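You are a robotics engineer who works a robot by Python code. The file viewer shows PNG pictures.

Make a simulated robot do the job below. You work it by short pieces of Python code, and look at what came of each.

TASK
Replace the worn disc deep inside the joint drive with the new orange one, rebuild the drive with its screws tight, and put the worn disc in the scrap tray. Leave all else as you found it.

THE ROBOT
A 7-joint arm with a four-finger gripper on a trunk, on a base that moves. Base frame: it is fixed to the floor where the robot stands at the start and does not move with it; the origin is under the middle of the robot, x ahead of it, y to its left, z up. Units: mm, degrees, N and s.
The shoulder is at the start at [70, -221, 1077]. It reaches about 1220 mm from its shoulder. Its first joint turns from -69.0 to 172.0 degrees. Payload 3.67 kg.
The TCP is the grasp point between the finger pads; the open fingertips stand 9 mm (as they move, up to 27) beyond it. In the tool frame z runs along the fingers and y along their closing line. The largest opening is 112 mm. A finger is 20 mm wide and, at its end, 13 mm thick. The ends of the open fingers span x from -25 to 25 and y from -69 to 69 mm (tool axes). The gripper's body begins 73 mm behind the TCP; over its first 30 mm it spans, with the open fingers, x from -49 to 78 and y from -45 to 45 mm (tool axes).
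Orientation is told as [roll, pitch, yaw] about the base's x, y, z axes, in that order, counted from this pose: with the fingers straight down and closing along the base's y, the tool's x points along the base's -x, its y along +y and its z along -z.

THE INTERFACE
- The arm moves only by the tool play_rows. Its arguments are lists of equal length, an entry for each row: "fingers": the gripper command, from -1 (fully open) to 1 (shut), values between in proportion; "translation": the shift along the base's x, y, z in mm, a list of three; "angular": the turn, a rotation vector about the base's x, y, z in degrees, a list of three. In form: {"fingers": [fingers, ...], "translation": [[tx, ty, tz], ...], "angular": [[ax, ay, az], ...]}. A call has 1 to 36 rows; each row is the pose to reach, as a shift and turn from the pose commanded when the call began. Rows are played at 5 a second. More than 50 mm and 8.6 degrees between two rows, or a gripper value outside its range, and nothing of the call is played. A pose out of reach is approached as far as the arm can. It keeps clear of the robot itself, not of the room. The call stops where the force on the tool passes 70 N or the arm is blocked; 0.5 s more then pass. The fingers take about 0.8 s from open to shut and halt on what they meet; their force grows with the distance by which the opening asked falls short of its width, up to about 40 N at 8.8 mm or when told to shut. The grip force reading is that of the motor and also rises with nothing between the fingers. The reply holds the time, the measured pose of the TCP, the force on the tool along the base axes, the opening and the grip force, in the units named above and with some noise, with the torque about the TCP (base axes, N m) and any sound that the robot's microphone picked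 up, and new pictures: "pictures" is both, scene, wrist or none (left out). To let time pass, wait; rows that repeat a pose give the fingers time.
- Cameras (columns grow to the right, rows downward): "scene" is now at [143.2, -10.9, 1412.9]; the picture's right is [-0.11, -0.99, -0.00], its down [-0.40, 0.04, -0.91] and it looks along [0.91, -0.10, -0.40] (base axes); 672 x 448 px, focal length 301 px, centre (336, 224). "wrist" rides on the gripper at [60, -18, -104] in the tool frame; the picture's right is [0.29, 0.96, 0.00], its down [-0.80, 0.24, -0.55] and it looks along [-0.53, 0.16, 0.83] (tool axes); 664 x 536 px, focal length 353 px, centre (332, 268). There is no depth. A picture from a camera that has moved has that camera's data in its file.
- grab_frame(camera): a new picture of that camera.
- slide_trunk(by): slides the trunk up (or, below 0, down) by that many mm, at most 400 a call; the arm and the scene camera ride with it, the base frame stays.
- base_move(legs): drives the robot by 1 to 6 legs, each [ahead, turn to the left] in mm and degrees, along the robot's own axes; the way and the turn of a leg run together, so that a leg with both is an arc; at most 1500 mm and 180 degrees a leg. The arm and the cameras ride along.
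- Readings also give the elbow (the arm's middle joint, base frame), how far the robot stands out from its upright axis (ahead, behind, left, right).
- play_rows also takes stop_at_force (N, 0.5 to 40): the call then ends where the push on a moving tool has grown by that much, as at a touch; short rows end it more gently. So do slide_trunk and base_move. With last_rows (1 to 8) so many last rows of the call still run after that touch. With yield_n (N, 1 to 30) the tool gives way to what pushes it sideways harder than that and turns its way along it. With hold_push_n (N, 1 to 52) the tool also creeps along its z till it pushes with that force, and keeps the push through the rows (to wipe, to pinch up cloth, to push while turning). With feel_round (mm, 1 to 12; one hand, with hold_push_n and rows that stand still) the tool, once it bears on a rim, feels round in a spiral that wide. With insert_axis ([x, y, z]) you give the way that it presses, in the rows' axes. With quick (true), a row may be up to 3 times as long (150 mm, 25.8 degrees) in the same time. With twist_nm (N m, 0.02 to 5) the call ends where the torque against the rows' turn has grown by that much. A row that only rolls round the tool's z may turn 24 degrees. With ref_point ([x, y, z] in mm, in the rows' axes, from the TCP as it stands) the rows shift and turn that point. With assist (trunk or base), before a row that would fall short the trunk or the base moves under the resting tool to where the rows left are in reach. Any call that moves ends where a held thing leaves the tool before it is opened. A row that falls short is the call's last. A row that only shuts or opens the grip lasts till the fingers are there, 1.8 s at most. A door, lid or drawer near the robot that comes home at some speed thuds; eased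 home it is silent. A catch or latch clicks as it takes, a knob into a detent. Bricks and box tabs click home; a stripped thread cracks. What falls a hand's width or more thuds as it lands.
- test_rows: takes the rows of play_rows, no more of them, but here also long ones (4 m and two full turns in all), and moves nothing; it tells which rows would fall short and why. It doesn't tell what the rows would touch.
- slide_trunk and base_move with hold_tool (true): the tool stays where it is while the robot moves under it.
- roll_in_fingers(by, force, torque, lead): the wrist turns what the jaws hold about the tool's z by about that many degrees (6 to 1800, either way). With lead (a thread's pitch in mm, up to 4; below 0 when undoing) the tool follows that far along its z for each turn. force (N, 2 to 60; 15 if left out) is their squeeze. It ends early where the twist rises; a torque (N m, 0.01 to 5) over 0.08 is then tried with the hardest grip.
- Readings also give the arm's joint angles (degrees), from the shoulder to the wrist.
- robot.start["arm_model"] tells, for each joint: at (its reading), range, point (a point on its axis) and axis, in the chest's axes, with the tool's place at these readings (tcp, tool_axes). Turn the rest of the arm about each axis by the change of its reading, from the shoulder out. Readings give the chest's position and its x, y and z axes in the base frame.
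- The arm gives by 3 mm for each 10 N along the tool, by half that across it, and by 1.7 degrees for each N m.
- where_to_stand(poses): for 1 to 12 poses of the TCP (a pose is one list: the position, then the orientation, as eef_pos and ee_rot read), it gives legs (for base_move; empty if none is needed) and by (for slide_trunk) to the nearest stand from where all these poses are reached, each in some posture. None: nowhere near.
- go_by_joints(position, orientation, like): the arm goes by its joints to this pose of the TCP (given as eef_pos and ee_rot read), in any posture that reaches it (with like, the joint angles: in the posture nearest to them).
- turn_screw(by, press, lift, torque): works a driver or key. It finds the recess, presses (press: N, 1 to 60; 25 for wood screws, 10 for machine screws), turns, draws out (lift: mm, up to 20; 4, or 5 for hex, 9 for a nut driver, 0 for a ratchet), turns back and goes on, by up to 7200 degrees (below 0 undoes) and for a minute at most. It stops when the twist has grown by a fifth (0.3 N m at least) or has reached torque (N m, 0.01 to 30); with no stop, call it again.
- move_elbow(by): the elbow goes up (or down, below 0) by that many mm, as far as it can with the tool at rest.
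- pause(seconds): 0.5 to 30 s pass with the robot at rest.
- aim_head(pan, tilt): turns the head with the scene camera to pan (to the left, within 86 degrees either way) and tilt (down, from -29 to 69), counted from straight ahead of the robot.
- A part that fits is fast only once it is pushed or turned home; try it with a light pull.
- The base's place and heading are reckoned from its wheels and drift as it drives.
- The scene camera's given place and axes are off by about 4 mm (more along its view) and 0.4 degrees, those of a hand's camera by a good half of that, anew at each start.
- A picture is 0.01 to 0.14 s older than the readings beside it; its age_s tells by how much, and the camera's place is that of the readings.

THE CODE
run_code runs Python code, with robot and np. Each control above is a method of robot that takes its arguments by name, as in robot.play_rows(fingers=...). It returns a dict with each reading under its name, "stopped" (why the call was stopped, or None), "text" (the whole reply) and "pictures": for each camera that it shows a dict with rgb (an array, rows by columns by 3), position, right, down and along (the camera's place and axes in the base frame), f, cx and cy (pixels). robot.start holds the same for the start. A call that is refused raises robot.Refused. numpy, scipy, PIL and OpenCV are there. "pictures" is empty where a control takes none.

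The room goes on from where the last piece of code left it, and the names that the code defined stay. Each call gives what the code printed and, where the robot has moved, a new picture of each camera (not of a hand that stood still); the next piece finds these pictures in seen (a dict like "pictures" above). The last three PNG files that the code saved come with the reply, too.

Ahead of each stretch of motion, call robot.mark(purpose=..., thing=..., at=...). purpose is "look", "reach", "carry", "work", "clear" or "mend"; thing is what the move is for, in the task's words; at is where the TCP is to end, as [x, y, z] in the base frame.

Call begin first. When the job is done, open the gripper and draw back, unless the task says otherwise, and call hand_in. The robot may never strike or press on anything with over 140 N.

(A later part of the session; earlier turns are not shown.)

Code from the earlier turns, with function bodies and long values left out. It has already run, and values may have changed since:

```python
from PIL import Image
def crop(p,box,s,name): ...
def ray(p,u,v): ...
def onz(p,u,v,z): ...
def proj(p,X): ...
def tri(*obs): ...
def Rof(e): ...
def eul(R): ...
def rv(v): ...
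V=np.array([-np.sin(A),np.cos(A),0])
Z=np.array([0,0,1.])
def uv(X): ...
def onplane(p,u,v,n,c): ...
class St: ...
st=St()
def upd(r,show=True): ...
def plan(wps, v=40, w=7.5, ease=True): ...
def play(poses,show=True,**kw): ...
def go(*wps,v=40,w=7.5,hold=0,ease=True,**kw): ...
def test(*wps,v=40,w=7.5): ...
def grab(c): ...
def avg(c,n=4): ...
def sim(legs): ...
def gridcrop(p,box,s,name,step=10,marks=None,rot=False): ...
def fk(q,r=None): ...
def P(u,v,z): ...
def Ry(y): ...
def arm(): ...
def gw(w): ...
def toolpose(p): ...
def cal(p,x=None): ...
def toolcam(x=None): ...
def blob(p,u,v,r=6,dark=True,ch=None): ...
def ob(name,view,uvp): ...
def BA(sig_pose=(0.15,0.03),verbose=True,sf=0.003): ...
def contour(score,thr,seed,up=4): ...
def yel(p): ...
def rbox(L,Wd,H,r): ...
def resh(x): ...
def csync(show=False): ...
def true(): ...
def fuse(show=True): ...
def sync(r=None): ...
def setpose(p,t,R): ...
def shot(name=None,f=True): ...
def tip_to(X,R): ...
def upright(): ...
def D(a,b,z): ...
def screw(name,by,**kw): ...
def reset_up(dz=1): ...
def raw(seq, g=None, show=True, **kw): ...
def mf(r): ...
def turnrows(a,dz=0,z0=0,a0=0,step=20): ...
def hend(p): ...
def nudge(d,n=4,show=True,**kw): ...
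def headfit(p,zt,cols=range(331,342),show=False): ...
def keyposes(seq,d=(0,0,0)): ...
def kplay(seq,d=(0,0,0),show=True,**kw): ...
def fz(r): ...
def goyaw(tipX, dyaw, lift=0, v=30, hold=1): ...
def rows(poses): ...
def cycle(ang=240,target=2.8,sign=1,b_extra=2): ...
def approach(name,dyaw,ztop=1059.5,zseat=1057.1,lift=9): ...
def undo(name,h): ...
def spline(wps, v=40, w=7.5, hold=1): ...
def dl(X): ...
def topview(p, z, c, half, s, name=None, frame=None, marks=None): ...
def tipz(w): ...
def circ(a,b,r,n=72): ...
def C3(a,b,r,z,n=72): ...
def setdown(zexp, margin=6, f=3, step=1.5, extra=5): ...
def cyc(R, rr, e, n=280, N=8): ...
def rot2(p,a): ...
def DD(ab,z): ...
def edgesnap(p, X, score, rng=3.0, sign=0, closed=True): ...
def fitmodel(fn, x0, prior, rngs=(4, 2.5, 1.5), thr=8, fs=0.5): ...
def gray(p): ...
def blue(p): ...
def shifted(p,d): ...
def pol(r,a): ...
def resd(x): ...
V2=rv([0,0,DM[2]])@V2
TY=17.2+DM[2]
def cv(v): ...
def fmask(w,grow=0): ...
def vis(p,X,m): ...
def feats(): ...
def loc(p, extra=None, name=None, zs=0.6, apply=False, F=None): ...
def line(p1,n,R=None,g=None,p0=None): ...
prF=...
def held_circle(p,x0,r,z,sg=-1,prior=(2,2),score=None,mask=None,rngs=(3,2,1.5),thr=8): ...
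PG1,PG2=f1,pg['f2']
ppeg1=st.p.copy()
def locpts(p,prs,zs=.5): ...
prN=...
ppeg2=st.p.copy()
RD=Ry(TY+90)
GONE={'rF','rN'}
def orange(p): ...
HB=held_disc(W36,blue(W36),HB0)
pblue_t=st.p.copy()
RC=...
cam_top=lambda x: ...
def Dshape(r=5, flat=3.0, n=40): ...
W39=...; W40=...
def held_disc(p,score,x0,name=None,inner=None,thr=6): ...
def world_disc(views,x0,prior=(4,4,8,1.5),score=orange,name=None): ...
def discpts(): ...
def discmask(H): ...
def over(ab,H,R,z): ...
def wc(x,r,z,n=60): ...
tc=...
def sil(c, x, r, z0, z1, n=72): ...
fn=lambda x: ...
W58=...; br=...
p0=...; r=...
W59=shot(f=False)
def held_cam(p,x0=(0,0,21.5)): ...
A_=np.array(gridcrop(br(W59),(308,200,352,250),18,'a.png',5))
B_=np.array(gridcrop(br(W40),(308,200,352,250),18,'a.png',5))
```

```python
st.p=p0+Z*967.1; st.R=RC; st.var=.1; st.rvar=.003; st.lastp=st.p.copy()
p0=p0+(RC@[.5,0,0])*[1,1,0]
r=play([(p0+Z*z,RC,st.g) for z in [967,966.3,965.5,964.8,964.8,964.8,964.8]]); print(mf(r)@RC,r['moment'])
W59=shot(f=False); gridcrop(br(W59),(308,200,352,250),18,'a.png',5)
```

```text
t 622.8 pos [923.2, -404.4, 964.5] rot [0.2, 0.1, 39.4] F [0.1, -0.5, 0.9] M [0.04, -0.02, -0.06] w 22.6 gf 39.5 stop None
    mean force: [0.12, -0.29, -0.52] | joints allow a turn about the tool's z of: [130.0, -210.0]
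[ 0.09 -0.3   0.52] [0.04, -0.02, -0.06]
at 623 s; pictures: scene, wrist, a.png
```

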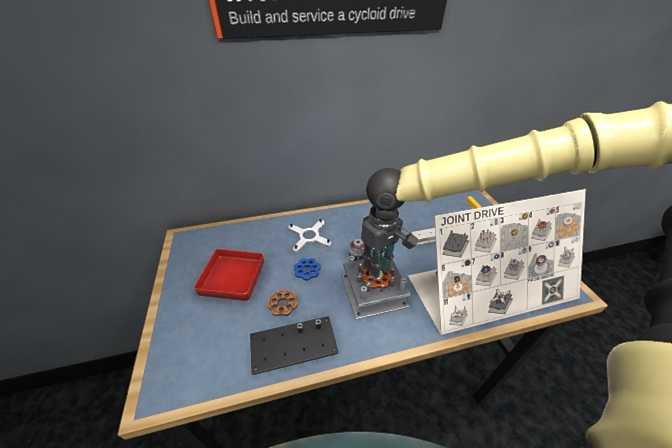

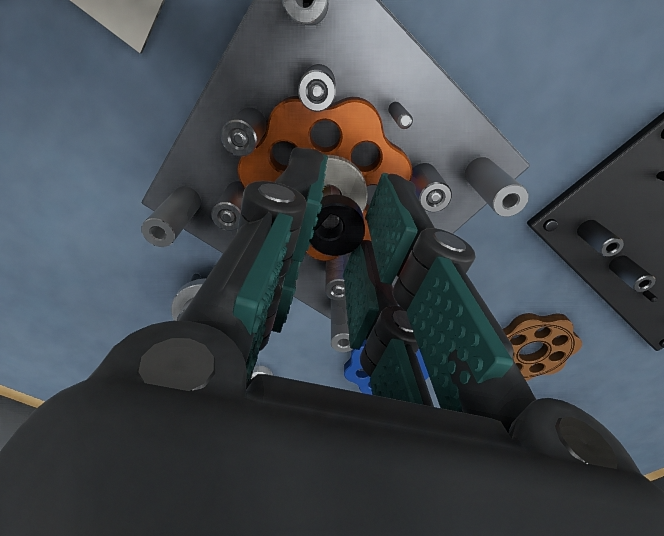

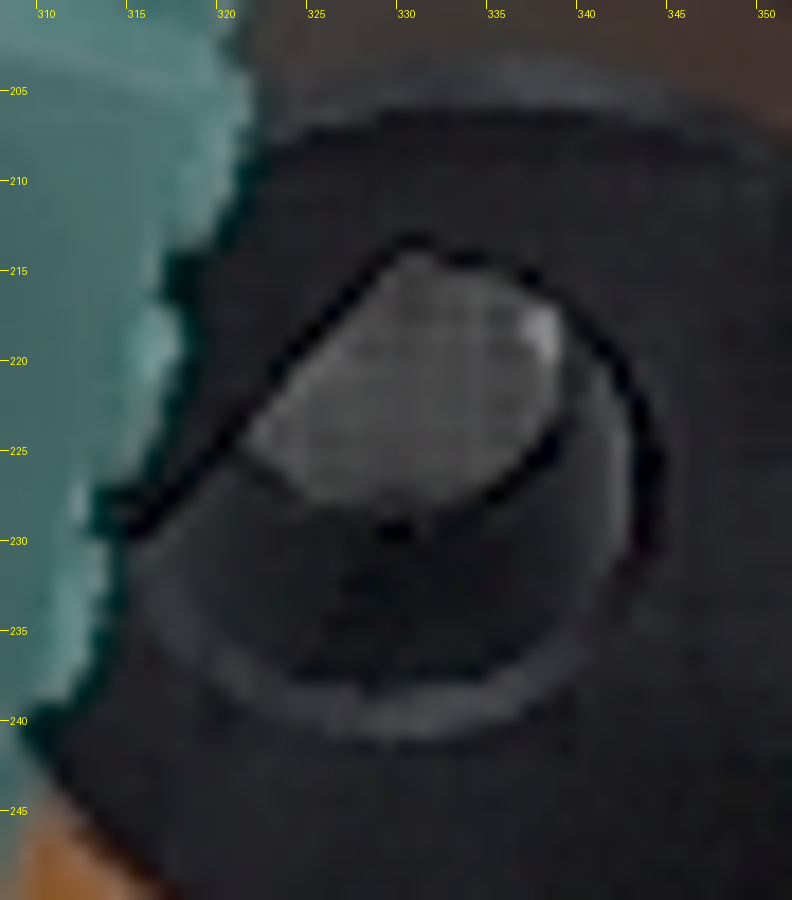

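```python
r=play([(p0+Z*z,RC,st.g) for z in list(np.arange(962.5,945,-2.5))+[944.6,943.9,943.5,943.5,943.5]],stop_at_force=4); print(mf(r),uv(st.p))
W59=shot(f=False); Image.fromarray(np.hstack([np.array(gridcrop(br(w),(290,160,390,265),7,'b.png',10)) for w in (W39,W59)])).save('b.png')
zc=st.p[2]
if zc<946:
    st.p=p0+Z*zc; st.R=RC; st.var=.15; st.rvar=.003; st.lastp=st.p.copy(); st.g=1
    robot.mark(purpose='clear',thing='black cam',at=(st.p+Z*35).tolist())
    r=play([(st.p.copy(),st.R,gw(31))],show=False); W60=shot(f=False)
    robot.mark(purpose='reach',thing='blue disc',at=pblue_t.tolist())
    r=play(spline([(st.p+Z*14,None,None),(st.p+Z*36,None,None),(P(830,-580,978),Ry(TY+55),gw(65)),(P(882,-500,940),Ry(TY+86),gw(90)),(pblue_t*[1,1,0]+Z*900,RD,gw(92))],v=[9,14,28,26,16],hold=2)); arm()
    W61=shot('W61'); c61=cal(W61); HPH=0
    BD=world_disc([(c61,W61,None)],np.r_[(pblue_t+V*3.3)[:2],106.9-180,847.5],score=blue,name='a.png')
```

```text
t 625.4 pos [924.0, -406.0, 944.3] rot [0.1, 0.1, 39.4] F [0.0, -0.5, 1.9] M [-0.01, 0.0, -0.01] w 22.6 gf 39.7 stop stopped in row 10: the force on the tool changed by as much as was asked; the commanded pose now lies on the row's line, as far along as the tool got
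    joints allow a turn about the tool's z of: [130.0, -210.0] | stopped in row 10: the force on the tool changed by as much as was asked; the commanded pose now lies on the row's line, as far along as the tool got
[ 0.  -0.5  1.9] [ 769.97 -653.14  944.72]
t 630.0 pos [992.7, -215.0, 901.0] rot [-0.1, -0.1, 106.8] F [0.4, -1.1, 0.1] M [0.02, 0.02, 0.02] w 90.9 gf 0.0 stop None
    mean force: [-0.28, -0.05, 0.23] | joints allow a turn about the tool's z of: [270.0, -150.0]
q [105.8, 30.6, 56.0, 104.1, -82.1, -62.1, -22.9] elbow [ 691.09 -869.18 1342.62] wrist [ 889.19 -489.42 1122.83] forearm-card 163 tcp uv [ 889.9  -489.64  901.  ]
  innov [-0.05  0.4   1.  ] [ 0.89 -0.63  0.03] [ 0.01 -0.09 -0.13] -> est [ 890.17 -490.1   900.27] [ -0.04   0.01 106.85]
disc [ 889.82 -487.23  846.7 ] lobe angle -73.0163776280766 (418, 0.18438097920704152)
at 630 s; pictures: scene, wrist, b.png, a.png
```

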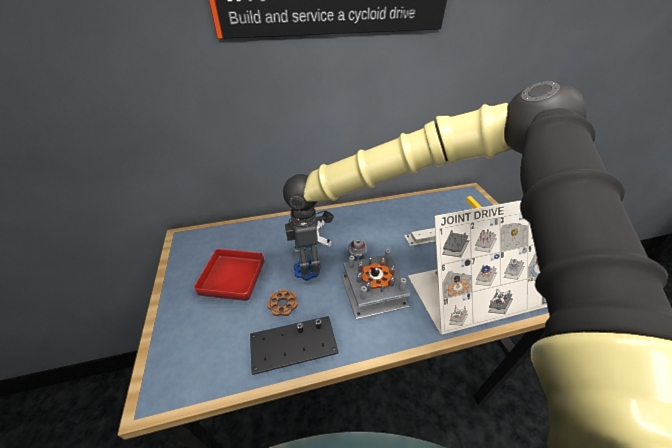

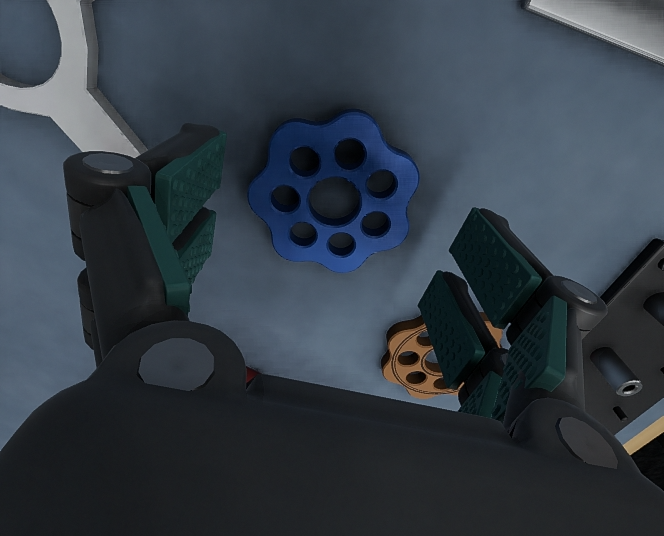

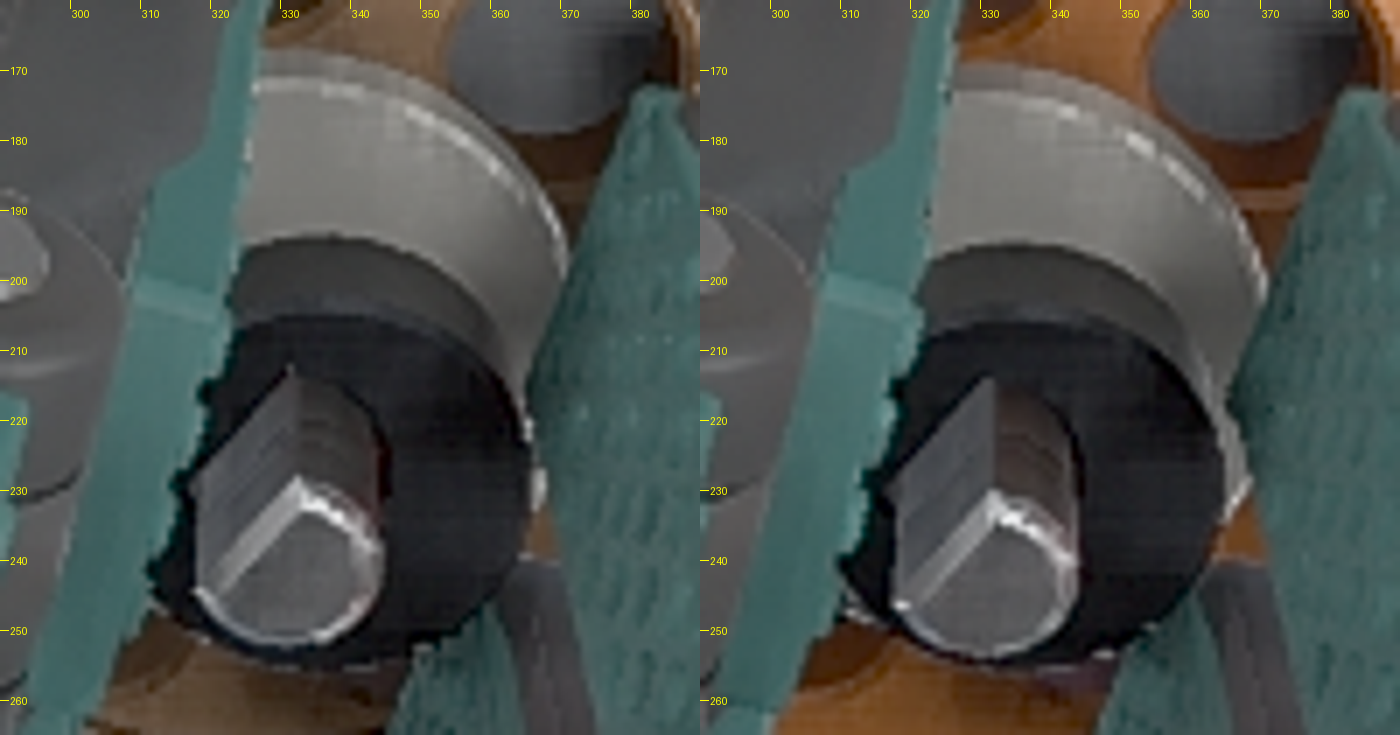

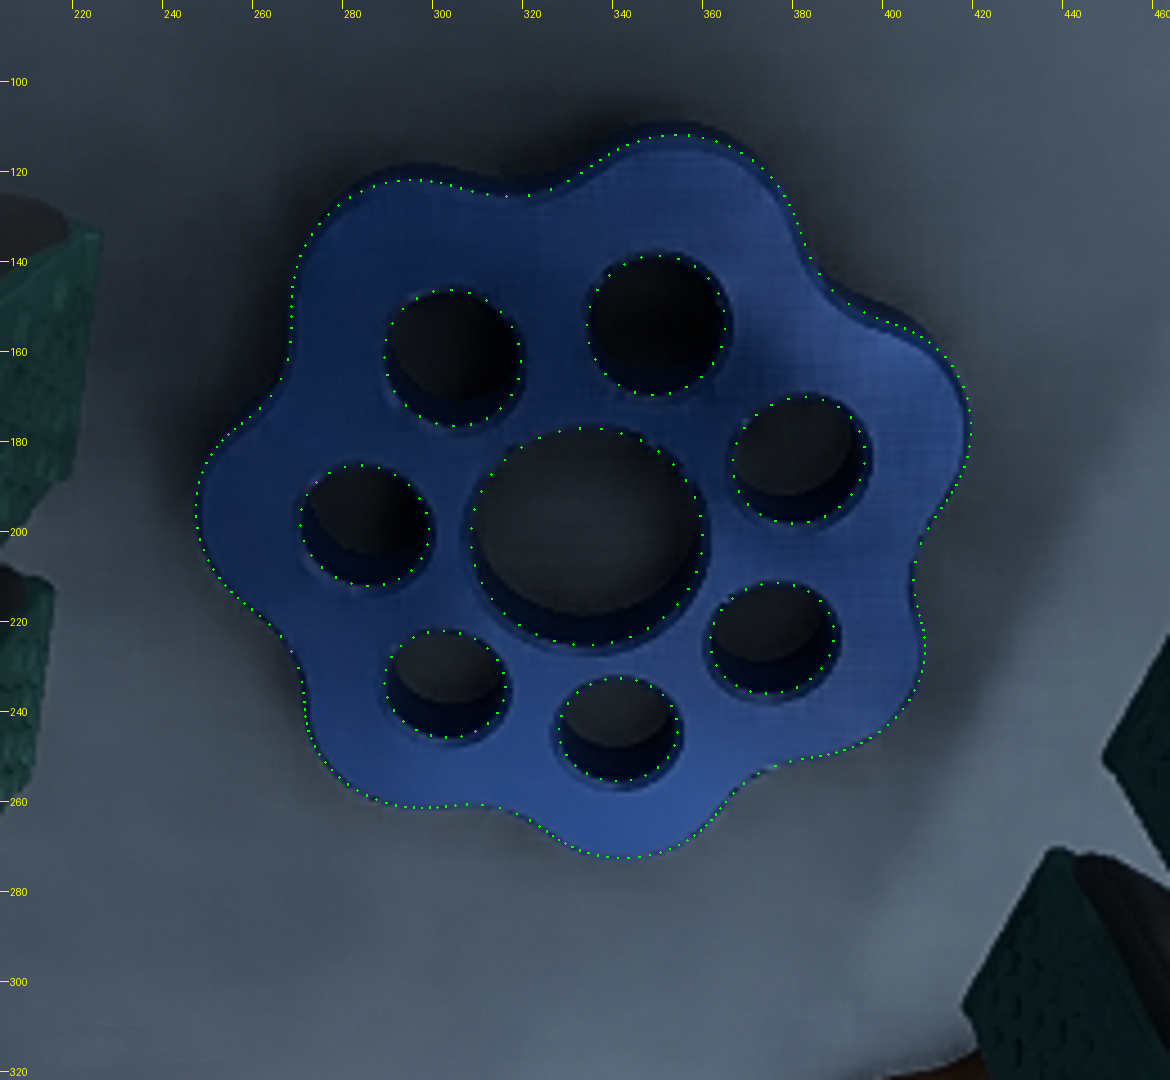

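```python
import inspect
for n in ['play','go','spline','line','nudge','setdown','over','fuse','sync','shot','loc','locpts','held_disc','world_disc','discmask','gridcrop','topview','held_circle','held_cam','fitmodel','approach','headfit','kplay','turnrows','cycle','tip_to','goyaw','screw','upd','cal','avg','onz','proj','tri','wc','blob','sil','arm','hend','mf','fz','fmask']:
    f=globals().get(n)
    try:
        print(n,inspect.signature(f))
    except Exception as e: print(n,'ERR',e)
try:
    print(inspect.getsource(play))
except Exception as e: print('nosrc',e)
print(st.p,uv(st.p),st.g,BD,HB,HPH)
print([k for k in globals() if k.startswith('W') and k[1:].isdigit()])
```

```text
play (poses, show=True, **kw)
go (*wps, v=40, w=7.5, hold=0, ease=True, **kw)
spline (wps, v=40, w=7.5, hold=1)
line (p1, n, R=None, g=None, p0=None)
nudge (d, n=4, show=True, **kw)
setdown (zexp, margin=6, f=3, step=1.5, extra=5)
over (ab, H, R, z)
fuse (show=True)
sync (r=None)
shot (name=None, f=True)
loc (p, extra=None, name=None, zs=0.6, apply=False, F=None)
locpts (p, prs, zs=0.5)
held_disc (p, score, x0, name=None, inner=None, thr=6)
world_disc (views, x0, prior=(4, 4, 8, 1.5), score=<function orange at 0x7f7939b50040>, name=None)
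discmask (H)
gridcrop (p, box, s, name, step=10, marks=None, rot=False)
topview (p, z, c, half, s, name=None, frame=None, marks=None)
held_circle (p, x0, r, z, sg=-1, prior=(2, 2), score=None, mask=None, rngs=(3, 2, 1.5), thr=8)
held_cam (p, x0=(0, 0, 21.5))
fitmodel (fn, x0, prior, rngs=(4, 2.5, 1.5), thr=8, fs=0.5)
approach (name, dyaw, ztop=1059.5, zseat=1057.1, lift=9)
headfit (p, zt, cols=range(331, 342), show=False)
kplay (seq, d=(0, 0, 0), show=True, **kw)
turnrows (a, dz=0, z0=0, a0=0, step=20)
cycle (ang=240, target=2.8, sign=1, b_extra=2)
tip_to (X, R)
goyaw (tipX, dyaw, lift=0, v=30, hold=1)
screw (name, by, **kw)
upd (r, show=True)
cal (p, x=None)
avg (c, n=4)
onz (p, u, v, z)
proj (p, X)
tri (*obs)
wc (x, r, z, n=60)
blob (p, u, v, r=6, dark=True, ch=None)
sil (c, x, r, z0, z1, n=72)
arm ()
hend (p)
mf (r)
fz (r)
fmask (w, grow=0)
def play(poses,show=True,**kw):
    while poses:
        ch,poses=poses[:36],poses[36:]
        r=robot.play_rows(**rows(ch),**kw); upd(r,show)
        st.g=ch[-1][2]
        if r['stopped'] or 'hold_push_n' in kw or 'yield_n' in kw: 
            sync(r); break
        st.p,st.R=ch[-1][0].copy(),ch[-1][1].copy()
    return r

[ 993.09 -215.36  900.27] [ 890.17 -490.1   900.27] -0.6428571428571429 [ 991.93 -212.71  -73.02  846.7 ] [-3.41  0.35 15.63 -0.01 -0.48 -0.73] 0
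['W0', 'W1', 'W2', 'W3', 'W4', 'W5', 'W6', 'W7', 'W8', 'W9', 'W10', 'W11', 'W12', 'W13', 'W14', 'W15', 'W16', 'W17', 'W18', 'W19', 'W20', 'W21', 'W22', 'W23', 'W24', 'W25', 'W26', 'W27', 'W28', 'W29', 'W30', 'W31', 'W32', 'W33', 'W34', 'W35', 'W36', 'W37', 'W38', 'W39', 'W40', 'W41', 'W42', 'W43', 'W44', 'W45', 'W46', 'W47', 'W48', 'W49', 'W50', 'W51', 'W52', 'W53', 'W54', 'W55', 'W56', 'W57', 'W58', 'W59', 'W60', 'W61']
at 630 s; pictures: none, as the robot has not moved
```

```python
from PIL import Image
Image.fromarray(W61['rgb'].astype(np.uint8)).save('w61.png')
```

```text
at 630 s; pictures: w61.png
```

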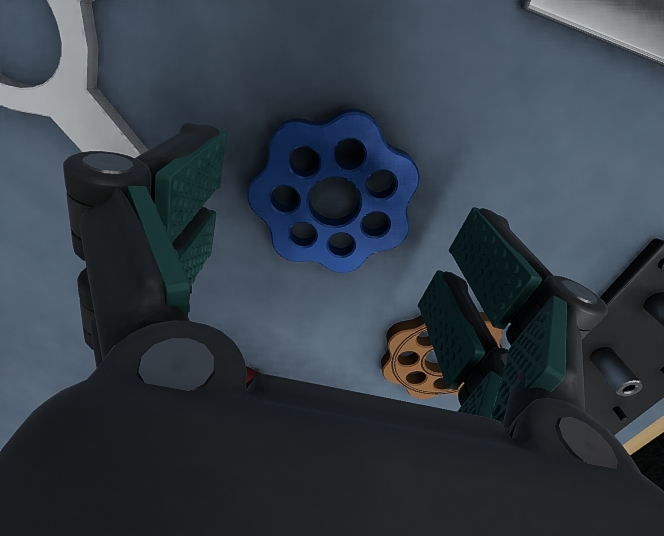

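```python
print(GONE, eul(RD), eul(st.R))
```

```text
{'rN', 'rF'} [  0.    0.  106.9] [ -0.04   0.01 106.85]
at 630 s; pictures: none, as the robot has not moved
```

```python
tg=np.r_[BD[:2],863.0]-(RD@np.array([-3.3,0.2,0]))*[1,1,0]
print(uv(tg))
robot.mark(purpose='reach',thing='blue disc',at=tg.tolist())
r=play(spline([(np.r_[tg[:2],880],RD,gw(90)),(tg,RD,gw(89))],v=[14,9],hold=1),stop_at_force=6)
if not r['stopped']:
    r=play([(tg,RD,gw(69))]*3)
    W62=shot(f=False); H=held_disc(W62,blue(W62),HB,name='h.png')
```

```text
[ 890.04 -490.53  863.  ]
t 632.2 pos [991.5, -213.3, 863.1] rot [-0.1, -0.1, 106.9] F [0.4, -0.5, 0.3] M [-0.03, -0.03, 0.03] w 88.7 gf 0.0 stop None
    joints allow a turn about the tool's z of: [270.0, -150.0]
t 633.2 pos [991.8, -213.5, 863.0] rot [-0.1, -0.1, 106.9] F [0.1, -0.6, 0.7] M [0.04, 0.02, 0.01] w 81.0 gf 40.0 stop None
    mean force: [0.13, 0.22, 0.76] | joints allow a turn about the tool's z of: [270.0, -150.0]
held [-2.47  0.27 16.54 -0.04  0.   -0.59] (406, 0.18068808704935088)
at 633 s; pictures: scene, wrist, h.png
```

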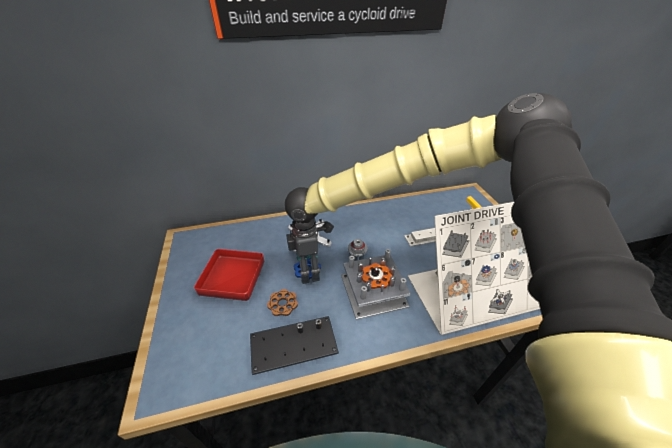

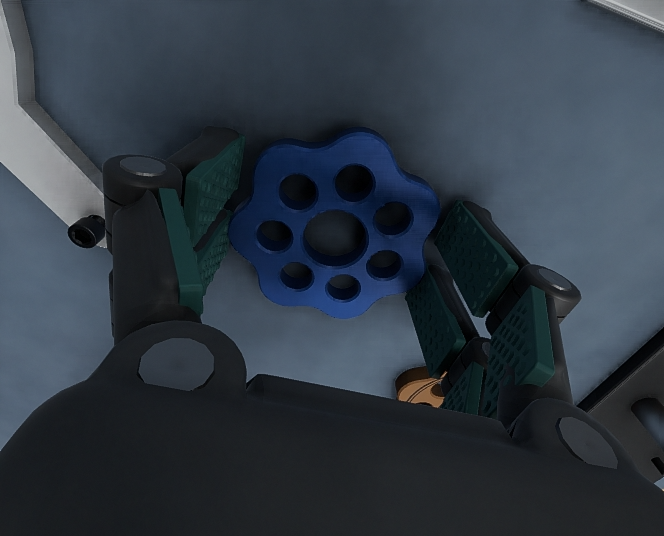

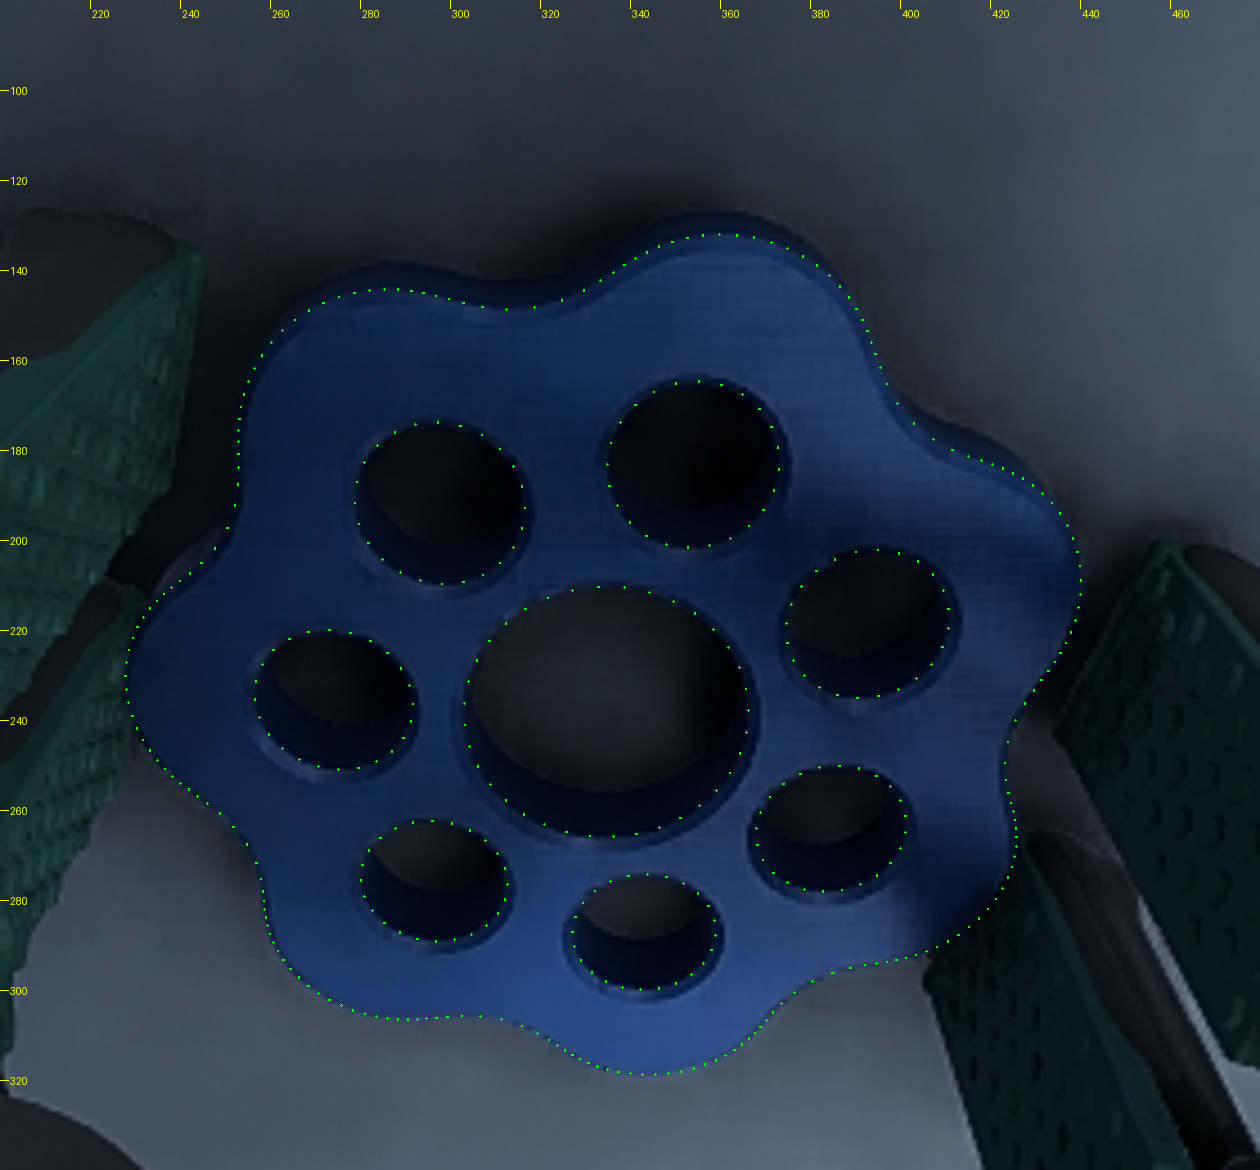

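```python
H=H.copy(); HB2=H.copy()
tg=over([0.1,2.6],H,RD,970.)
robot.mark(purpose='carry',thing='blue disc',at=over([0.1,2.6],H,RD,939.5).tolist())
p0=st.p.copy()
r=play(spline([(p0+Z*35,None,None),(P(872,-520,955),None,None),(P(815,-598,980),None,None),(tg,RD,None)],v=[25,35,35,25],hold=2))
W63=shot(); H=held_disc(W63,blue(W63),HB2)
q=loc(W63,extra=discmask(H),name='l.png')
print('disc centre in drive',dl(q['t']+q['R']@H[:3]), eul(q['R']))
```

```text
t 636.1 pos [925.9, -406.5, 969.9] rot [0.0, -0.2, 106.9] F [0.3, -0.4, -1.0] M [0.0, 0.04, -0.01] w 81.0 gf 39.5 stop None
    mean force: [-0.28, 0.04, -0.91] | joints allow a turn about the tool's z of: [200.0, -140.0]
  innov [-0.35  0.16 -0.1 ] [-0.19  0.77  0.33] [ 0.07  0.01 -0.05] -> est [ 771.38 -653.99  970.06] [ -0.    -0.03 106.88]
held [-2.52  0.36 16.63  0.03  0.06 -0.66] (420, 0.23536416528773696)
loc offset [ 0.22  0.37 -0.78] yaw -0.17 (273, 0.4201439546780756) tcp in drive [  0.45   0.75 969.28]
disc centre in drive [  0.11   3.27 952.64] [ -0.    -0.03 106.71]
at 636 s; pictures: scene, wrist, l.png
```

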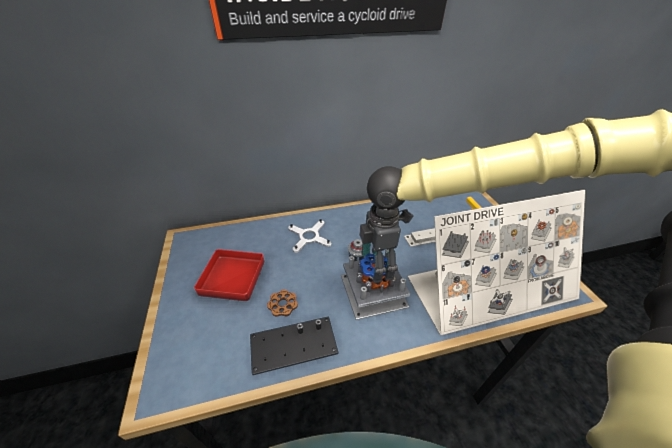

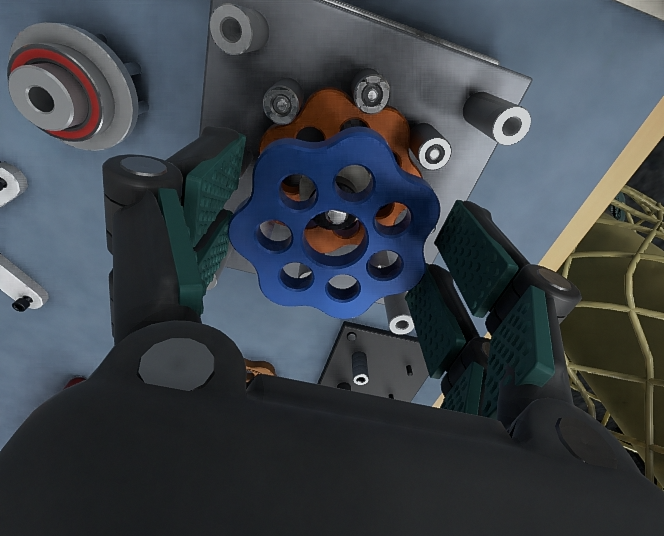

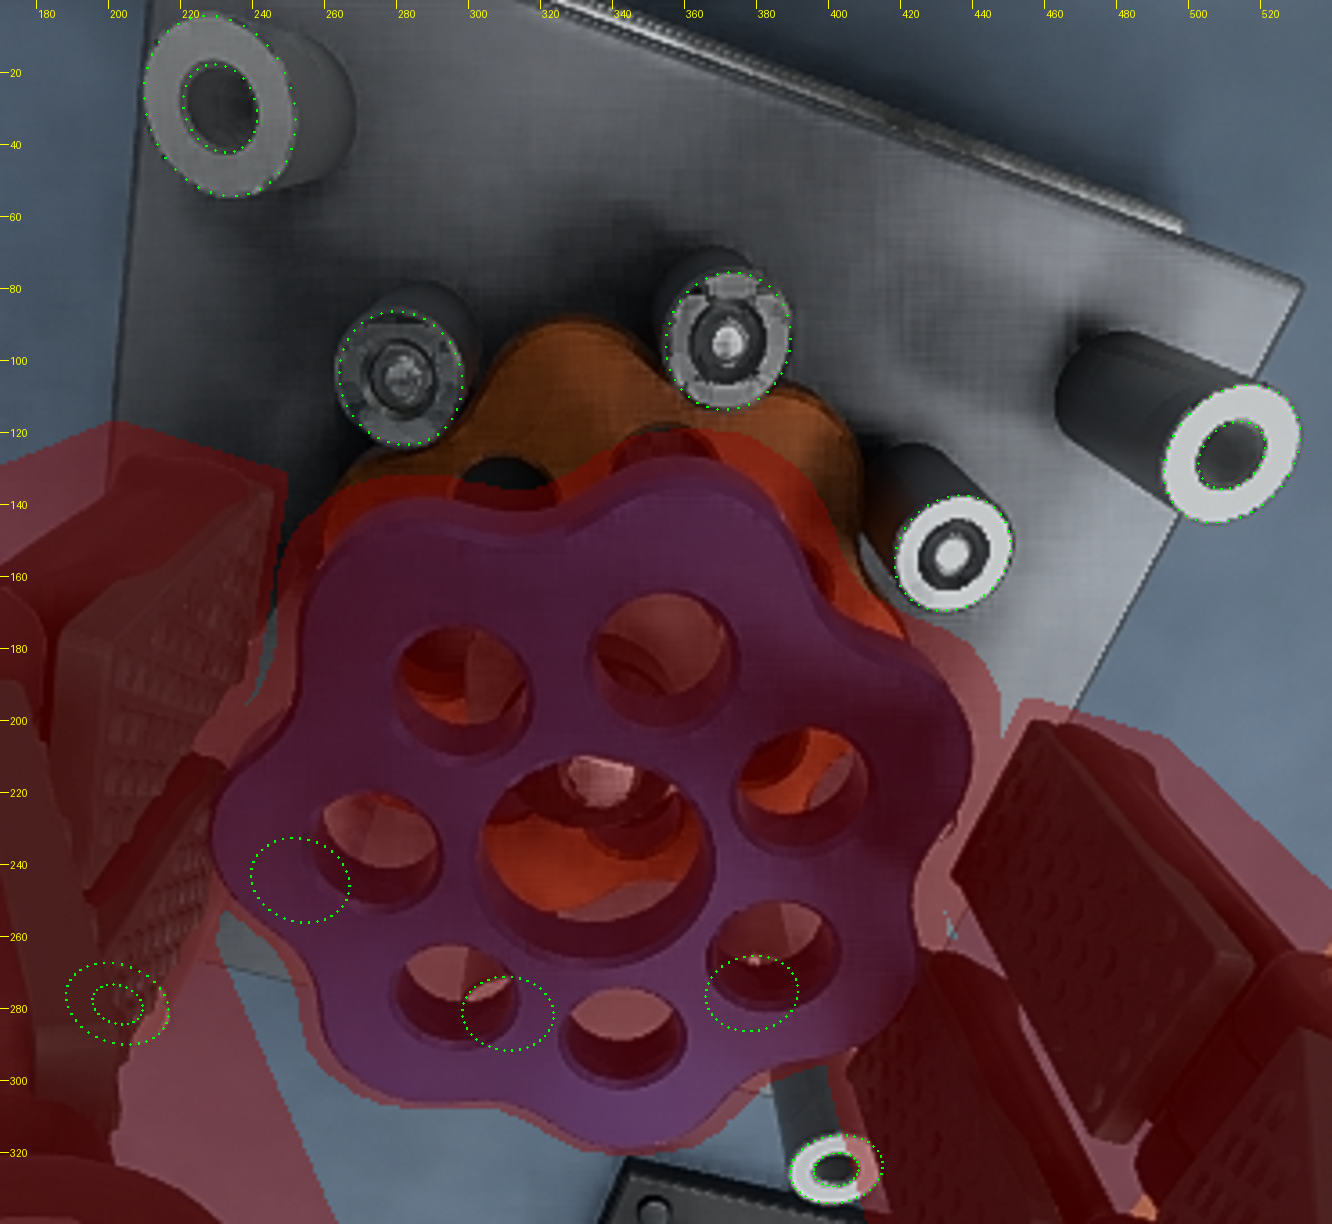

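```python
R1=rv([0,0,.15])@st.R
tg=st.p-V2*0.6; tg[2]=953.5
r=play(spline([(tg,R1,None)],v=10,hold=2),stop_at_force=4)
W64=shot(); H=held_disc(W64,blue(W64),HB2)
q=loc(W64,extra=discmask(H),name='l.png')
print('disc centre in drive',dl(q['t']+q['R']@H[:3]), eul(q['R']))
```

```text
t 637.5 pos [926.6, -406.2, 954.0] rot [0.0, -0.2, 107.4] F [-0.5, -0.8, -1.1] M [0.02, -0.01, 0.01] w 81.0 gf 39.5 stop None
    mean force: [0.17, -0.15, -0.59] | joints allow a turn about the tool's z of: [200.0, -140.0]
  innov [0.55 0.6  0.5 ] [ 1.17 -0.21  0.16] [0.06 0.   0.33] -> est [ 771.69 -654.52  953.62] [ -0.01  -0.05 107.13]
held [-2.51  0.28 16.56 -0.02  0.05 -0.55] (415, 0.20620581784909003)
loc offset [-0.15 -0.03 -0.15] yaw 0.12 (276, 0.38070515258614246) tcp in drive [  0.39  -0.19 953.47]
disc centre in drive [  0.1    2.33 936.91] [ -0.01  -0.05 107.25]
at 637 s; pictures: scene, wrist, l.png
```

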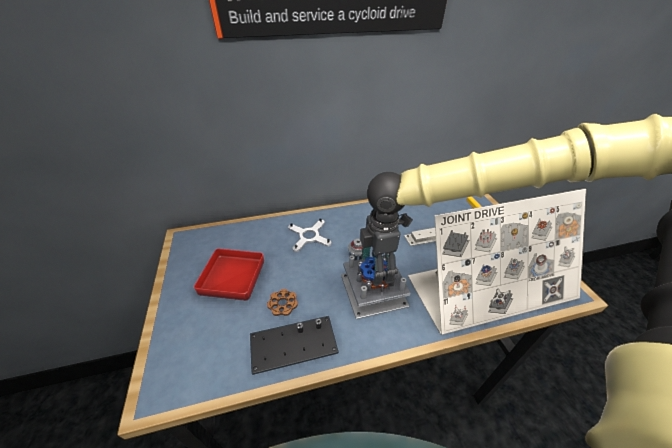

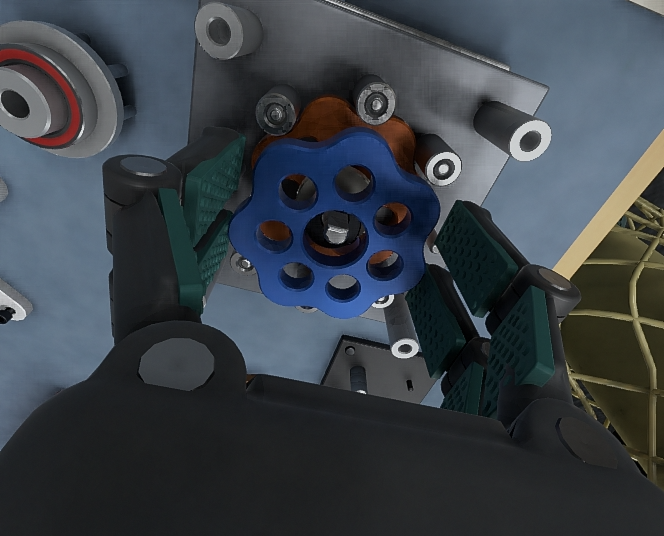

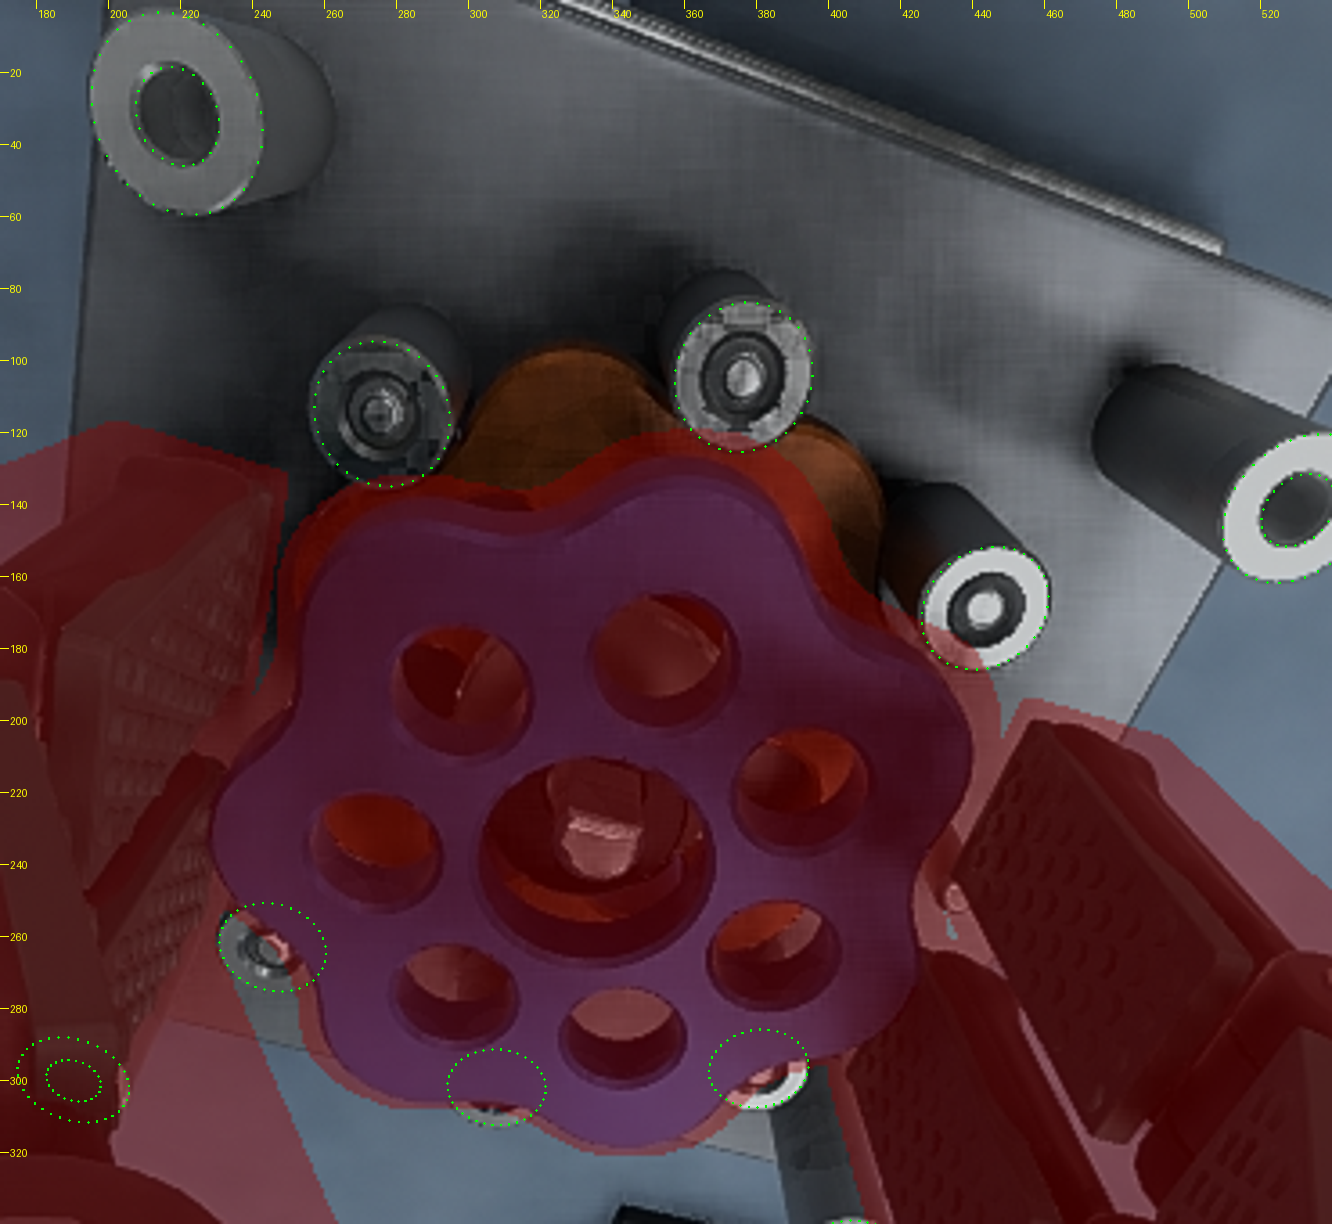

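```python
st.p=st.p+V2*0.1
pl=st.p.copy(); Rl=st.R.copy()
r=setdown(939.5,f=4,step=1.5,extra=2.5)
r=nudge([0,0,0],n=3)
```

```text
touch [ 771.69 -654.42  939.23] F [-0.1, 1.0, -0.4] w 81.0 
t 641.0 cmd [ 771.69 -654.42  939.23] meas [ 770.13 -654.08  938.4 ] [0.0, -0.2, 107.4] F [-0.23  0.65 -0.08] M [0.03, 0.01, -0.02] w 81.0
at 641 s; pictures: scene, wrist
```

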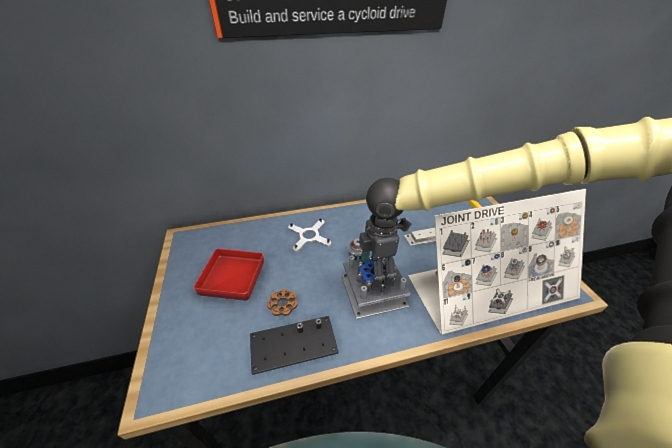

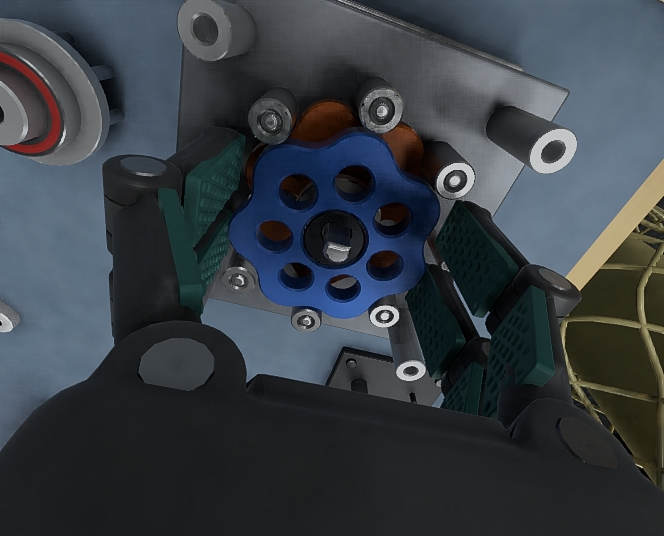

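```python
robot.mark(purpose='work',thing='blue disc',at=(st.p-Z*1).tolist())
r=nudge([0,0,-1.0],n=3)
W65=shot(f=False); H=held_disc(W65,blue(W65),HB2)
q=loc(W65,extra=discmask(H))
print('disc centre in drive',dl(q['t']+q['R']@H[:3]), eul(q['R']))
gridcrop(W65,(200,70,480,350),4,'a.png',20)
```

```text
t 641.7 cmd [ 771.69 -654.42  938.23] meas [ 770.13 -654.08  938.4 ] [-0.1, -0.2, 107.4] F [-0.26  0.41  1.16] M [0.03, 0.03, -0.01] w 81.0  
held [-2.54  0.27 16.54 -0.06  0.02 -0.51] (420, 0.2300784501822889)
loc offset [-0.11  0.36  1.09] yaw 0.13 (312, 0.44825120212565017) tcp in drive [  0.43   0.31 939.32]
disc centre in drive [  0.14   2.86 922.78] [ -0.01  -0.05 107.26]
at 642 s; pictures: scene, wrist, a.png
```

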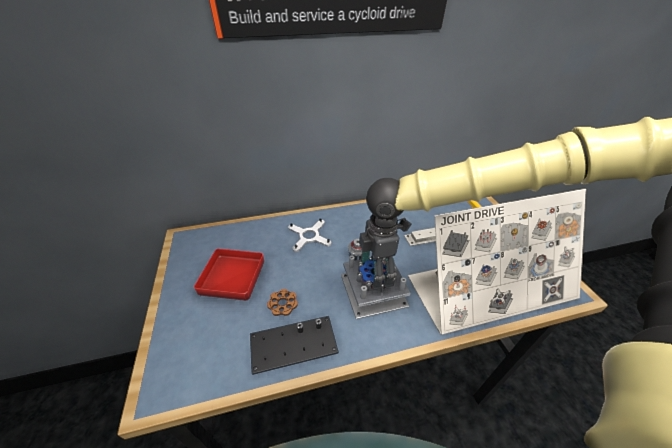

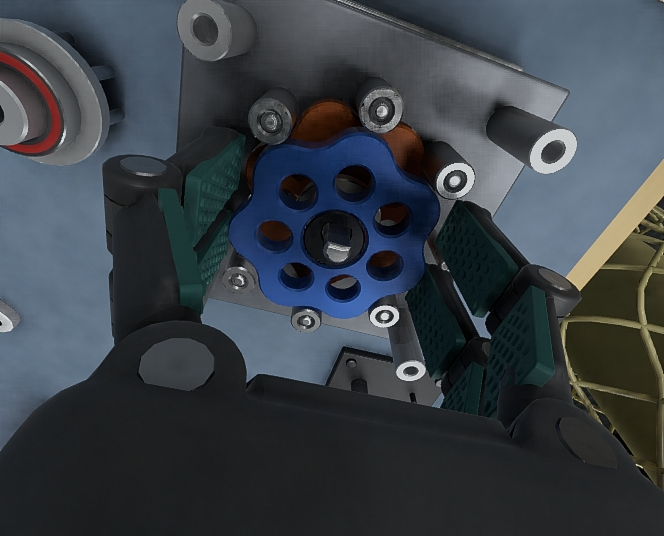

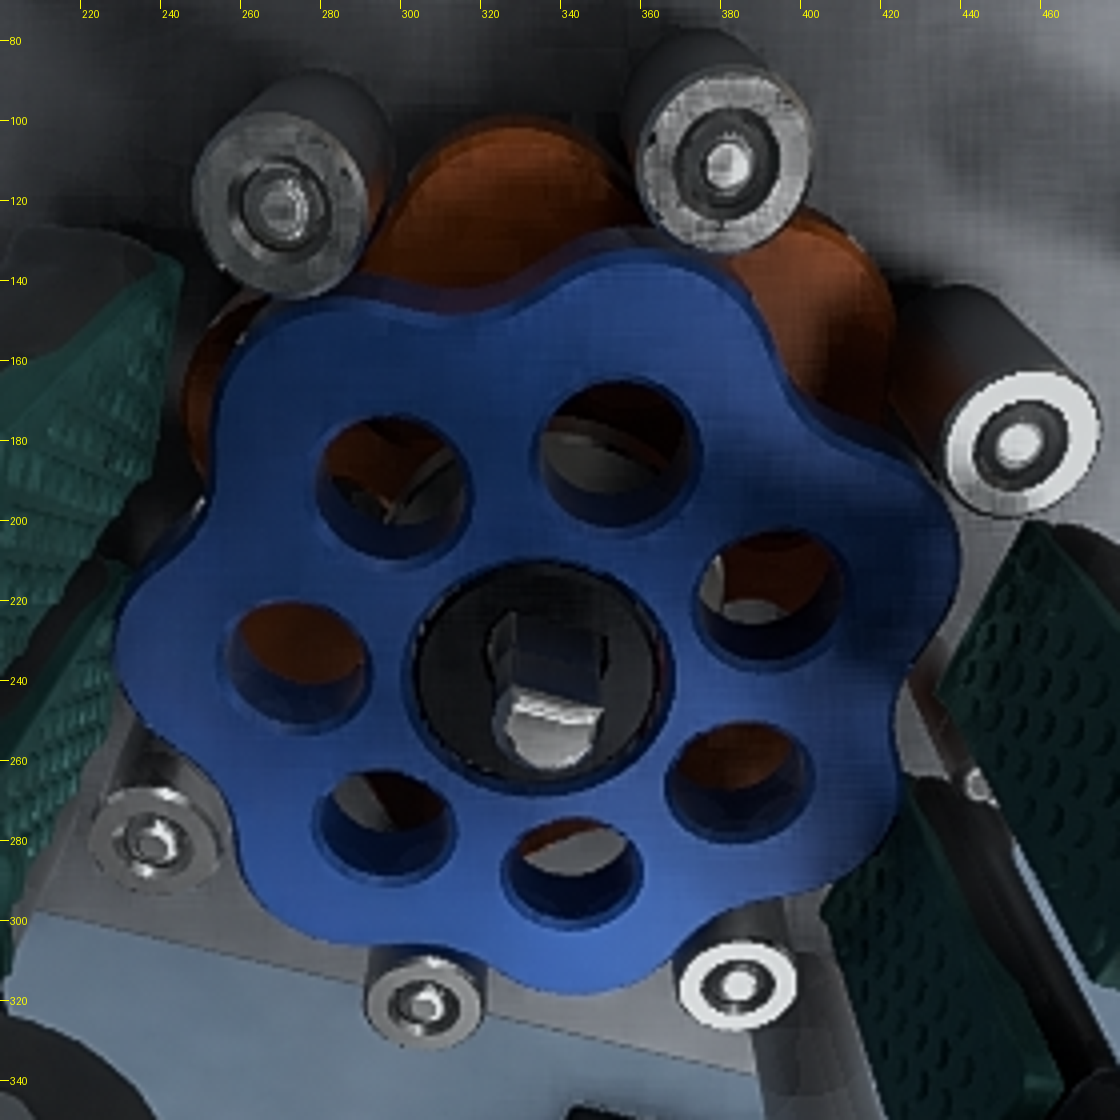

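```python
p0=st.p.copy(); R0=st.R.copy()
robot.mark(purpose='clear',thing='blue disc',at=(p0+Z*40).tolist())
r=play([(p0+Z*.5,R0,gw(89))]*2+[(p0+Z*8,R0,gw(89)),(p0+Z*22,R0,gw(89))],show=False)
W66=shot(f=False)
RT=Ry(TY)
robot.mark(purpose='reach',thing='near roller',at=ppeg2.tolist())
tg=ppeg2+Z*32
r=play(spline([(p0+Z*42,None,None),(P(735,-570,985),Ry(65),gw(55)),(P(685,-465,950),Ry(25),gw(26)),(tg,RT,gw(22))],v=[25,35,35,20],hold=2))
W67=shot()
print(uv(ppeg2),uv(PG2),uv(PG1),uv(ppeg1),dl(prN),dl(prF))
for k in ['W26','W27','W28','W29','W30','W31','W32','W33']:
    t,R=toolpose(globals()[k]); print(k,uv(t),eul(R),globals()[k]['w'])
ims=[globals()[k]['rgb'][60:380,200:480] for k in ['W30','W31','W32','W33','W67']]
Image.fromarray(np.hstack(ims)).resize((2100,480)).save('a.png')
```

```text
t 649.0 pos [769.6, -226.8, 918.3] rot [0.0, -0.2, 123.9] F [0.0, 0.3, 1.1] M [0.0, 0.01, 0.03] w 23.3 gf 0.1 stop None
    mean force: [0.35, -0.01, -0.42] | joints allow a turn about the tool's z of: [180.0, -160.0]
  innov [-0.96  1.18  0.8 ] [-0.51 -0.67  1.12] [ 0.19 -0.06 53.41] -> est [ 673.22 -438.23  918.11] [ 0.06 -0.06 41.64]
[ 673.69 -438.4   885.5 ] [ 695.09 -438.17  854.9 ] [ 695.45 -483.06  854.9 ] [ 717.06 -483.07  885.5 ] [-66.8   0.  939. ] [ 67.6   0.  939. ]
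W26 [ 838.35 -654.44  962.81] [ -0.12  -0.   -90.19] 21.6
W27 [ 838.76 -654.01  939.  ] [ -0.05  -0.01 -90.23] 14.2
W28 [ 717.19 -482.4   906.02] [ -0.06  -0.02 -90.22] 14.2
W29 [ 717.06 -483.07  885.5 ] [ -0.06  -0.02 -90.22] 14.2
W30 [ 704.6  -654.68  964.69] [ -0.03   0.01 -90.22] 21.9
W31 [ 704.36 -654.72  939.  ] [ -0.05  -0.01 -90.23] 14.1
W32 [ 673.   -438.6   905.65] [ -0.04   0.01 -90.19] 14.1
W33 [ 673.69 -438.4   885.5 ] [ -0.04   0.01 -90.19] 14.1
at 649 s; pictures: scene, wrist
```

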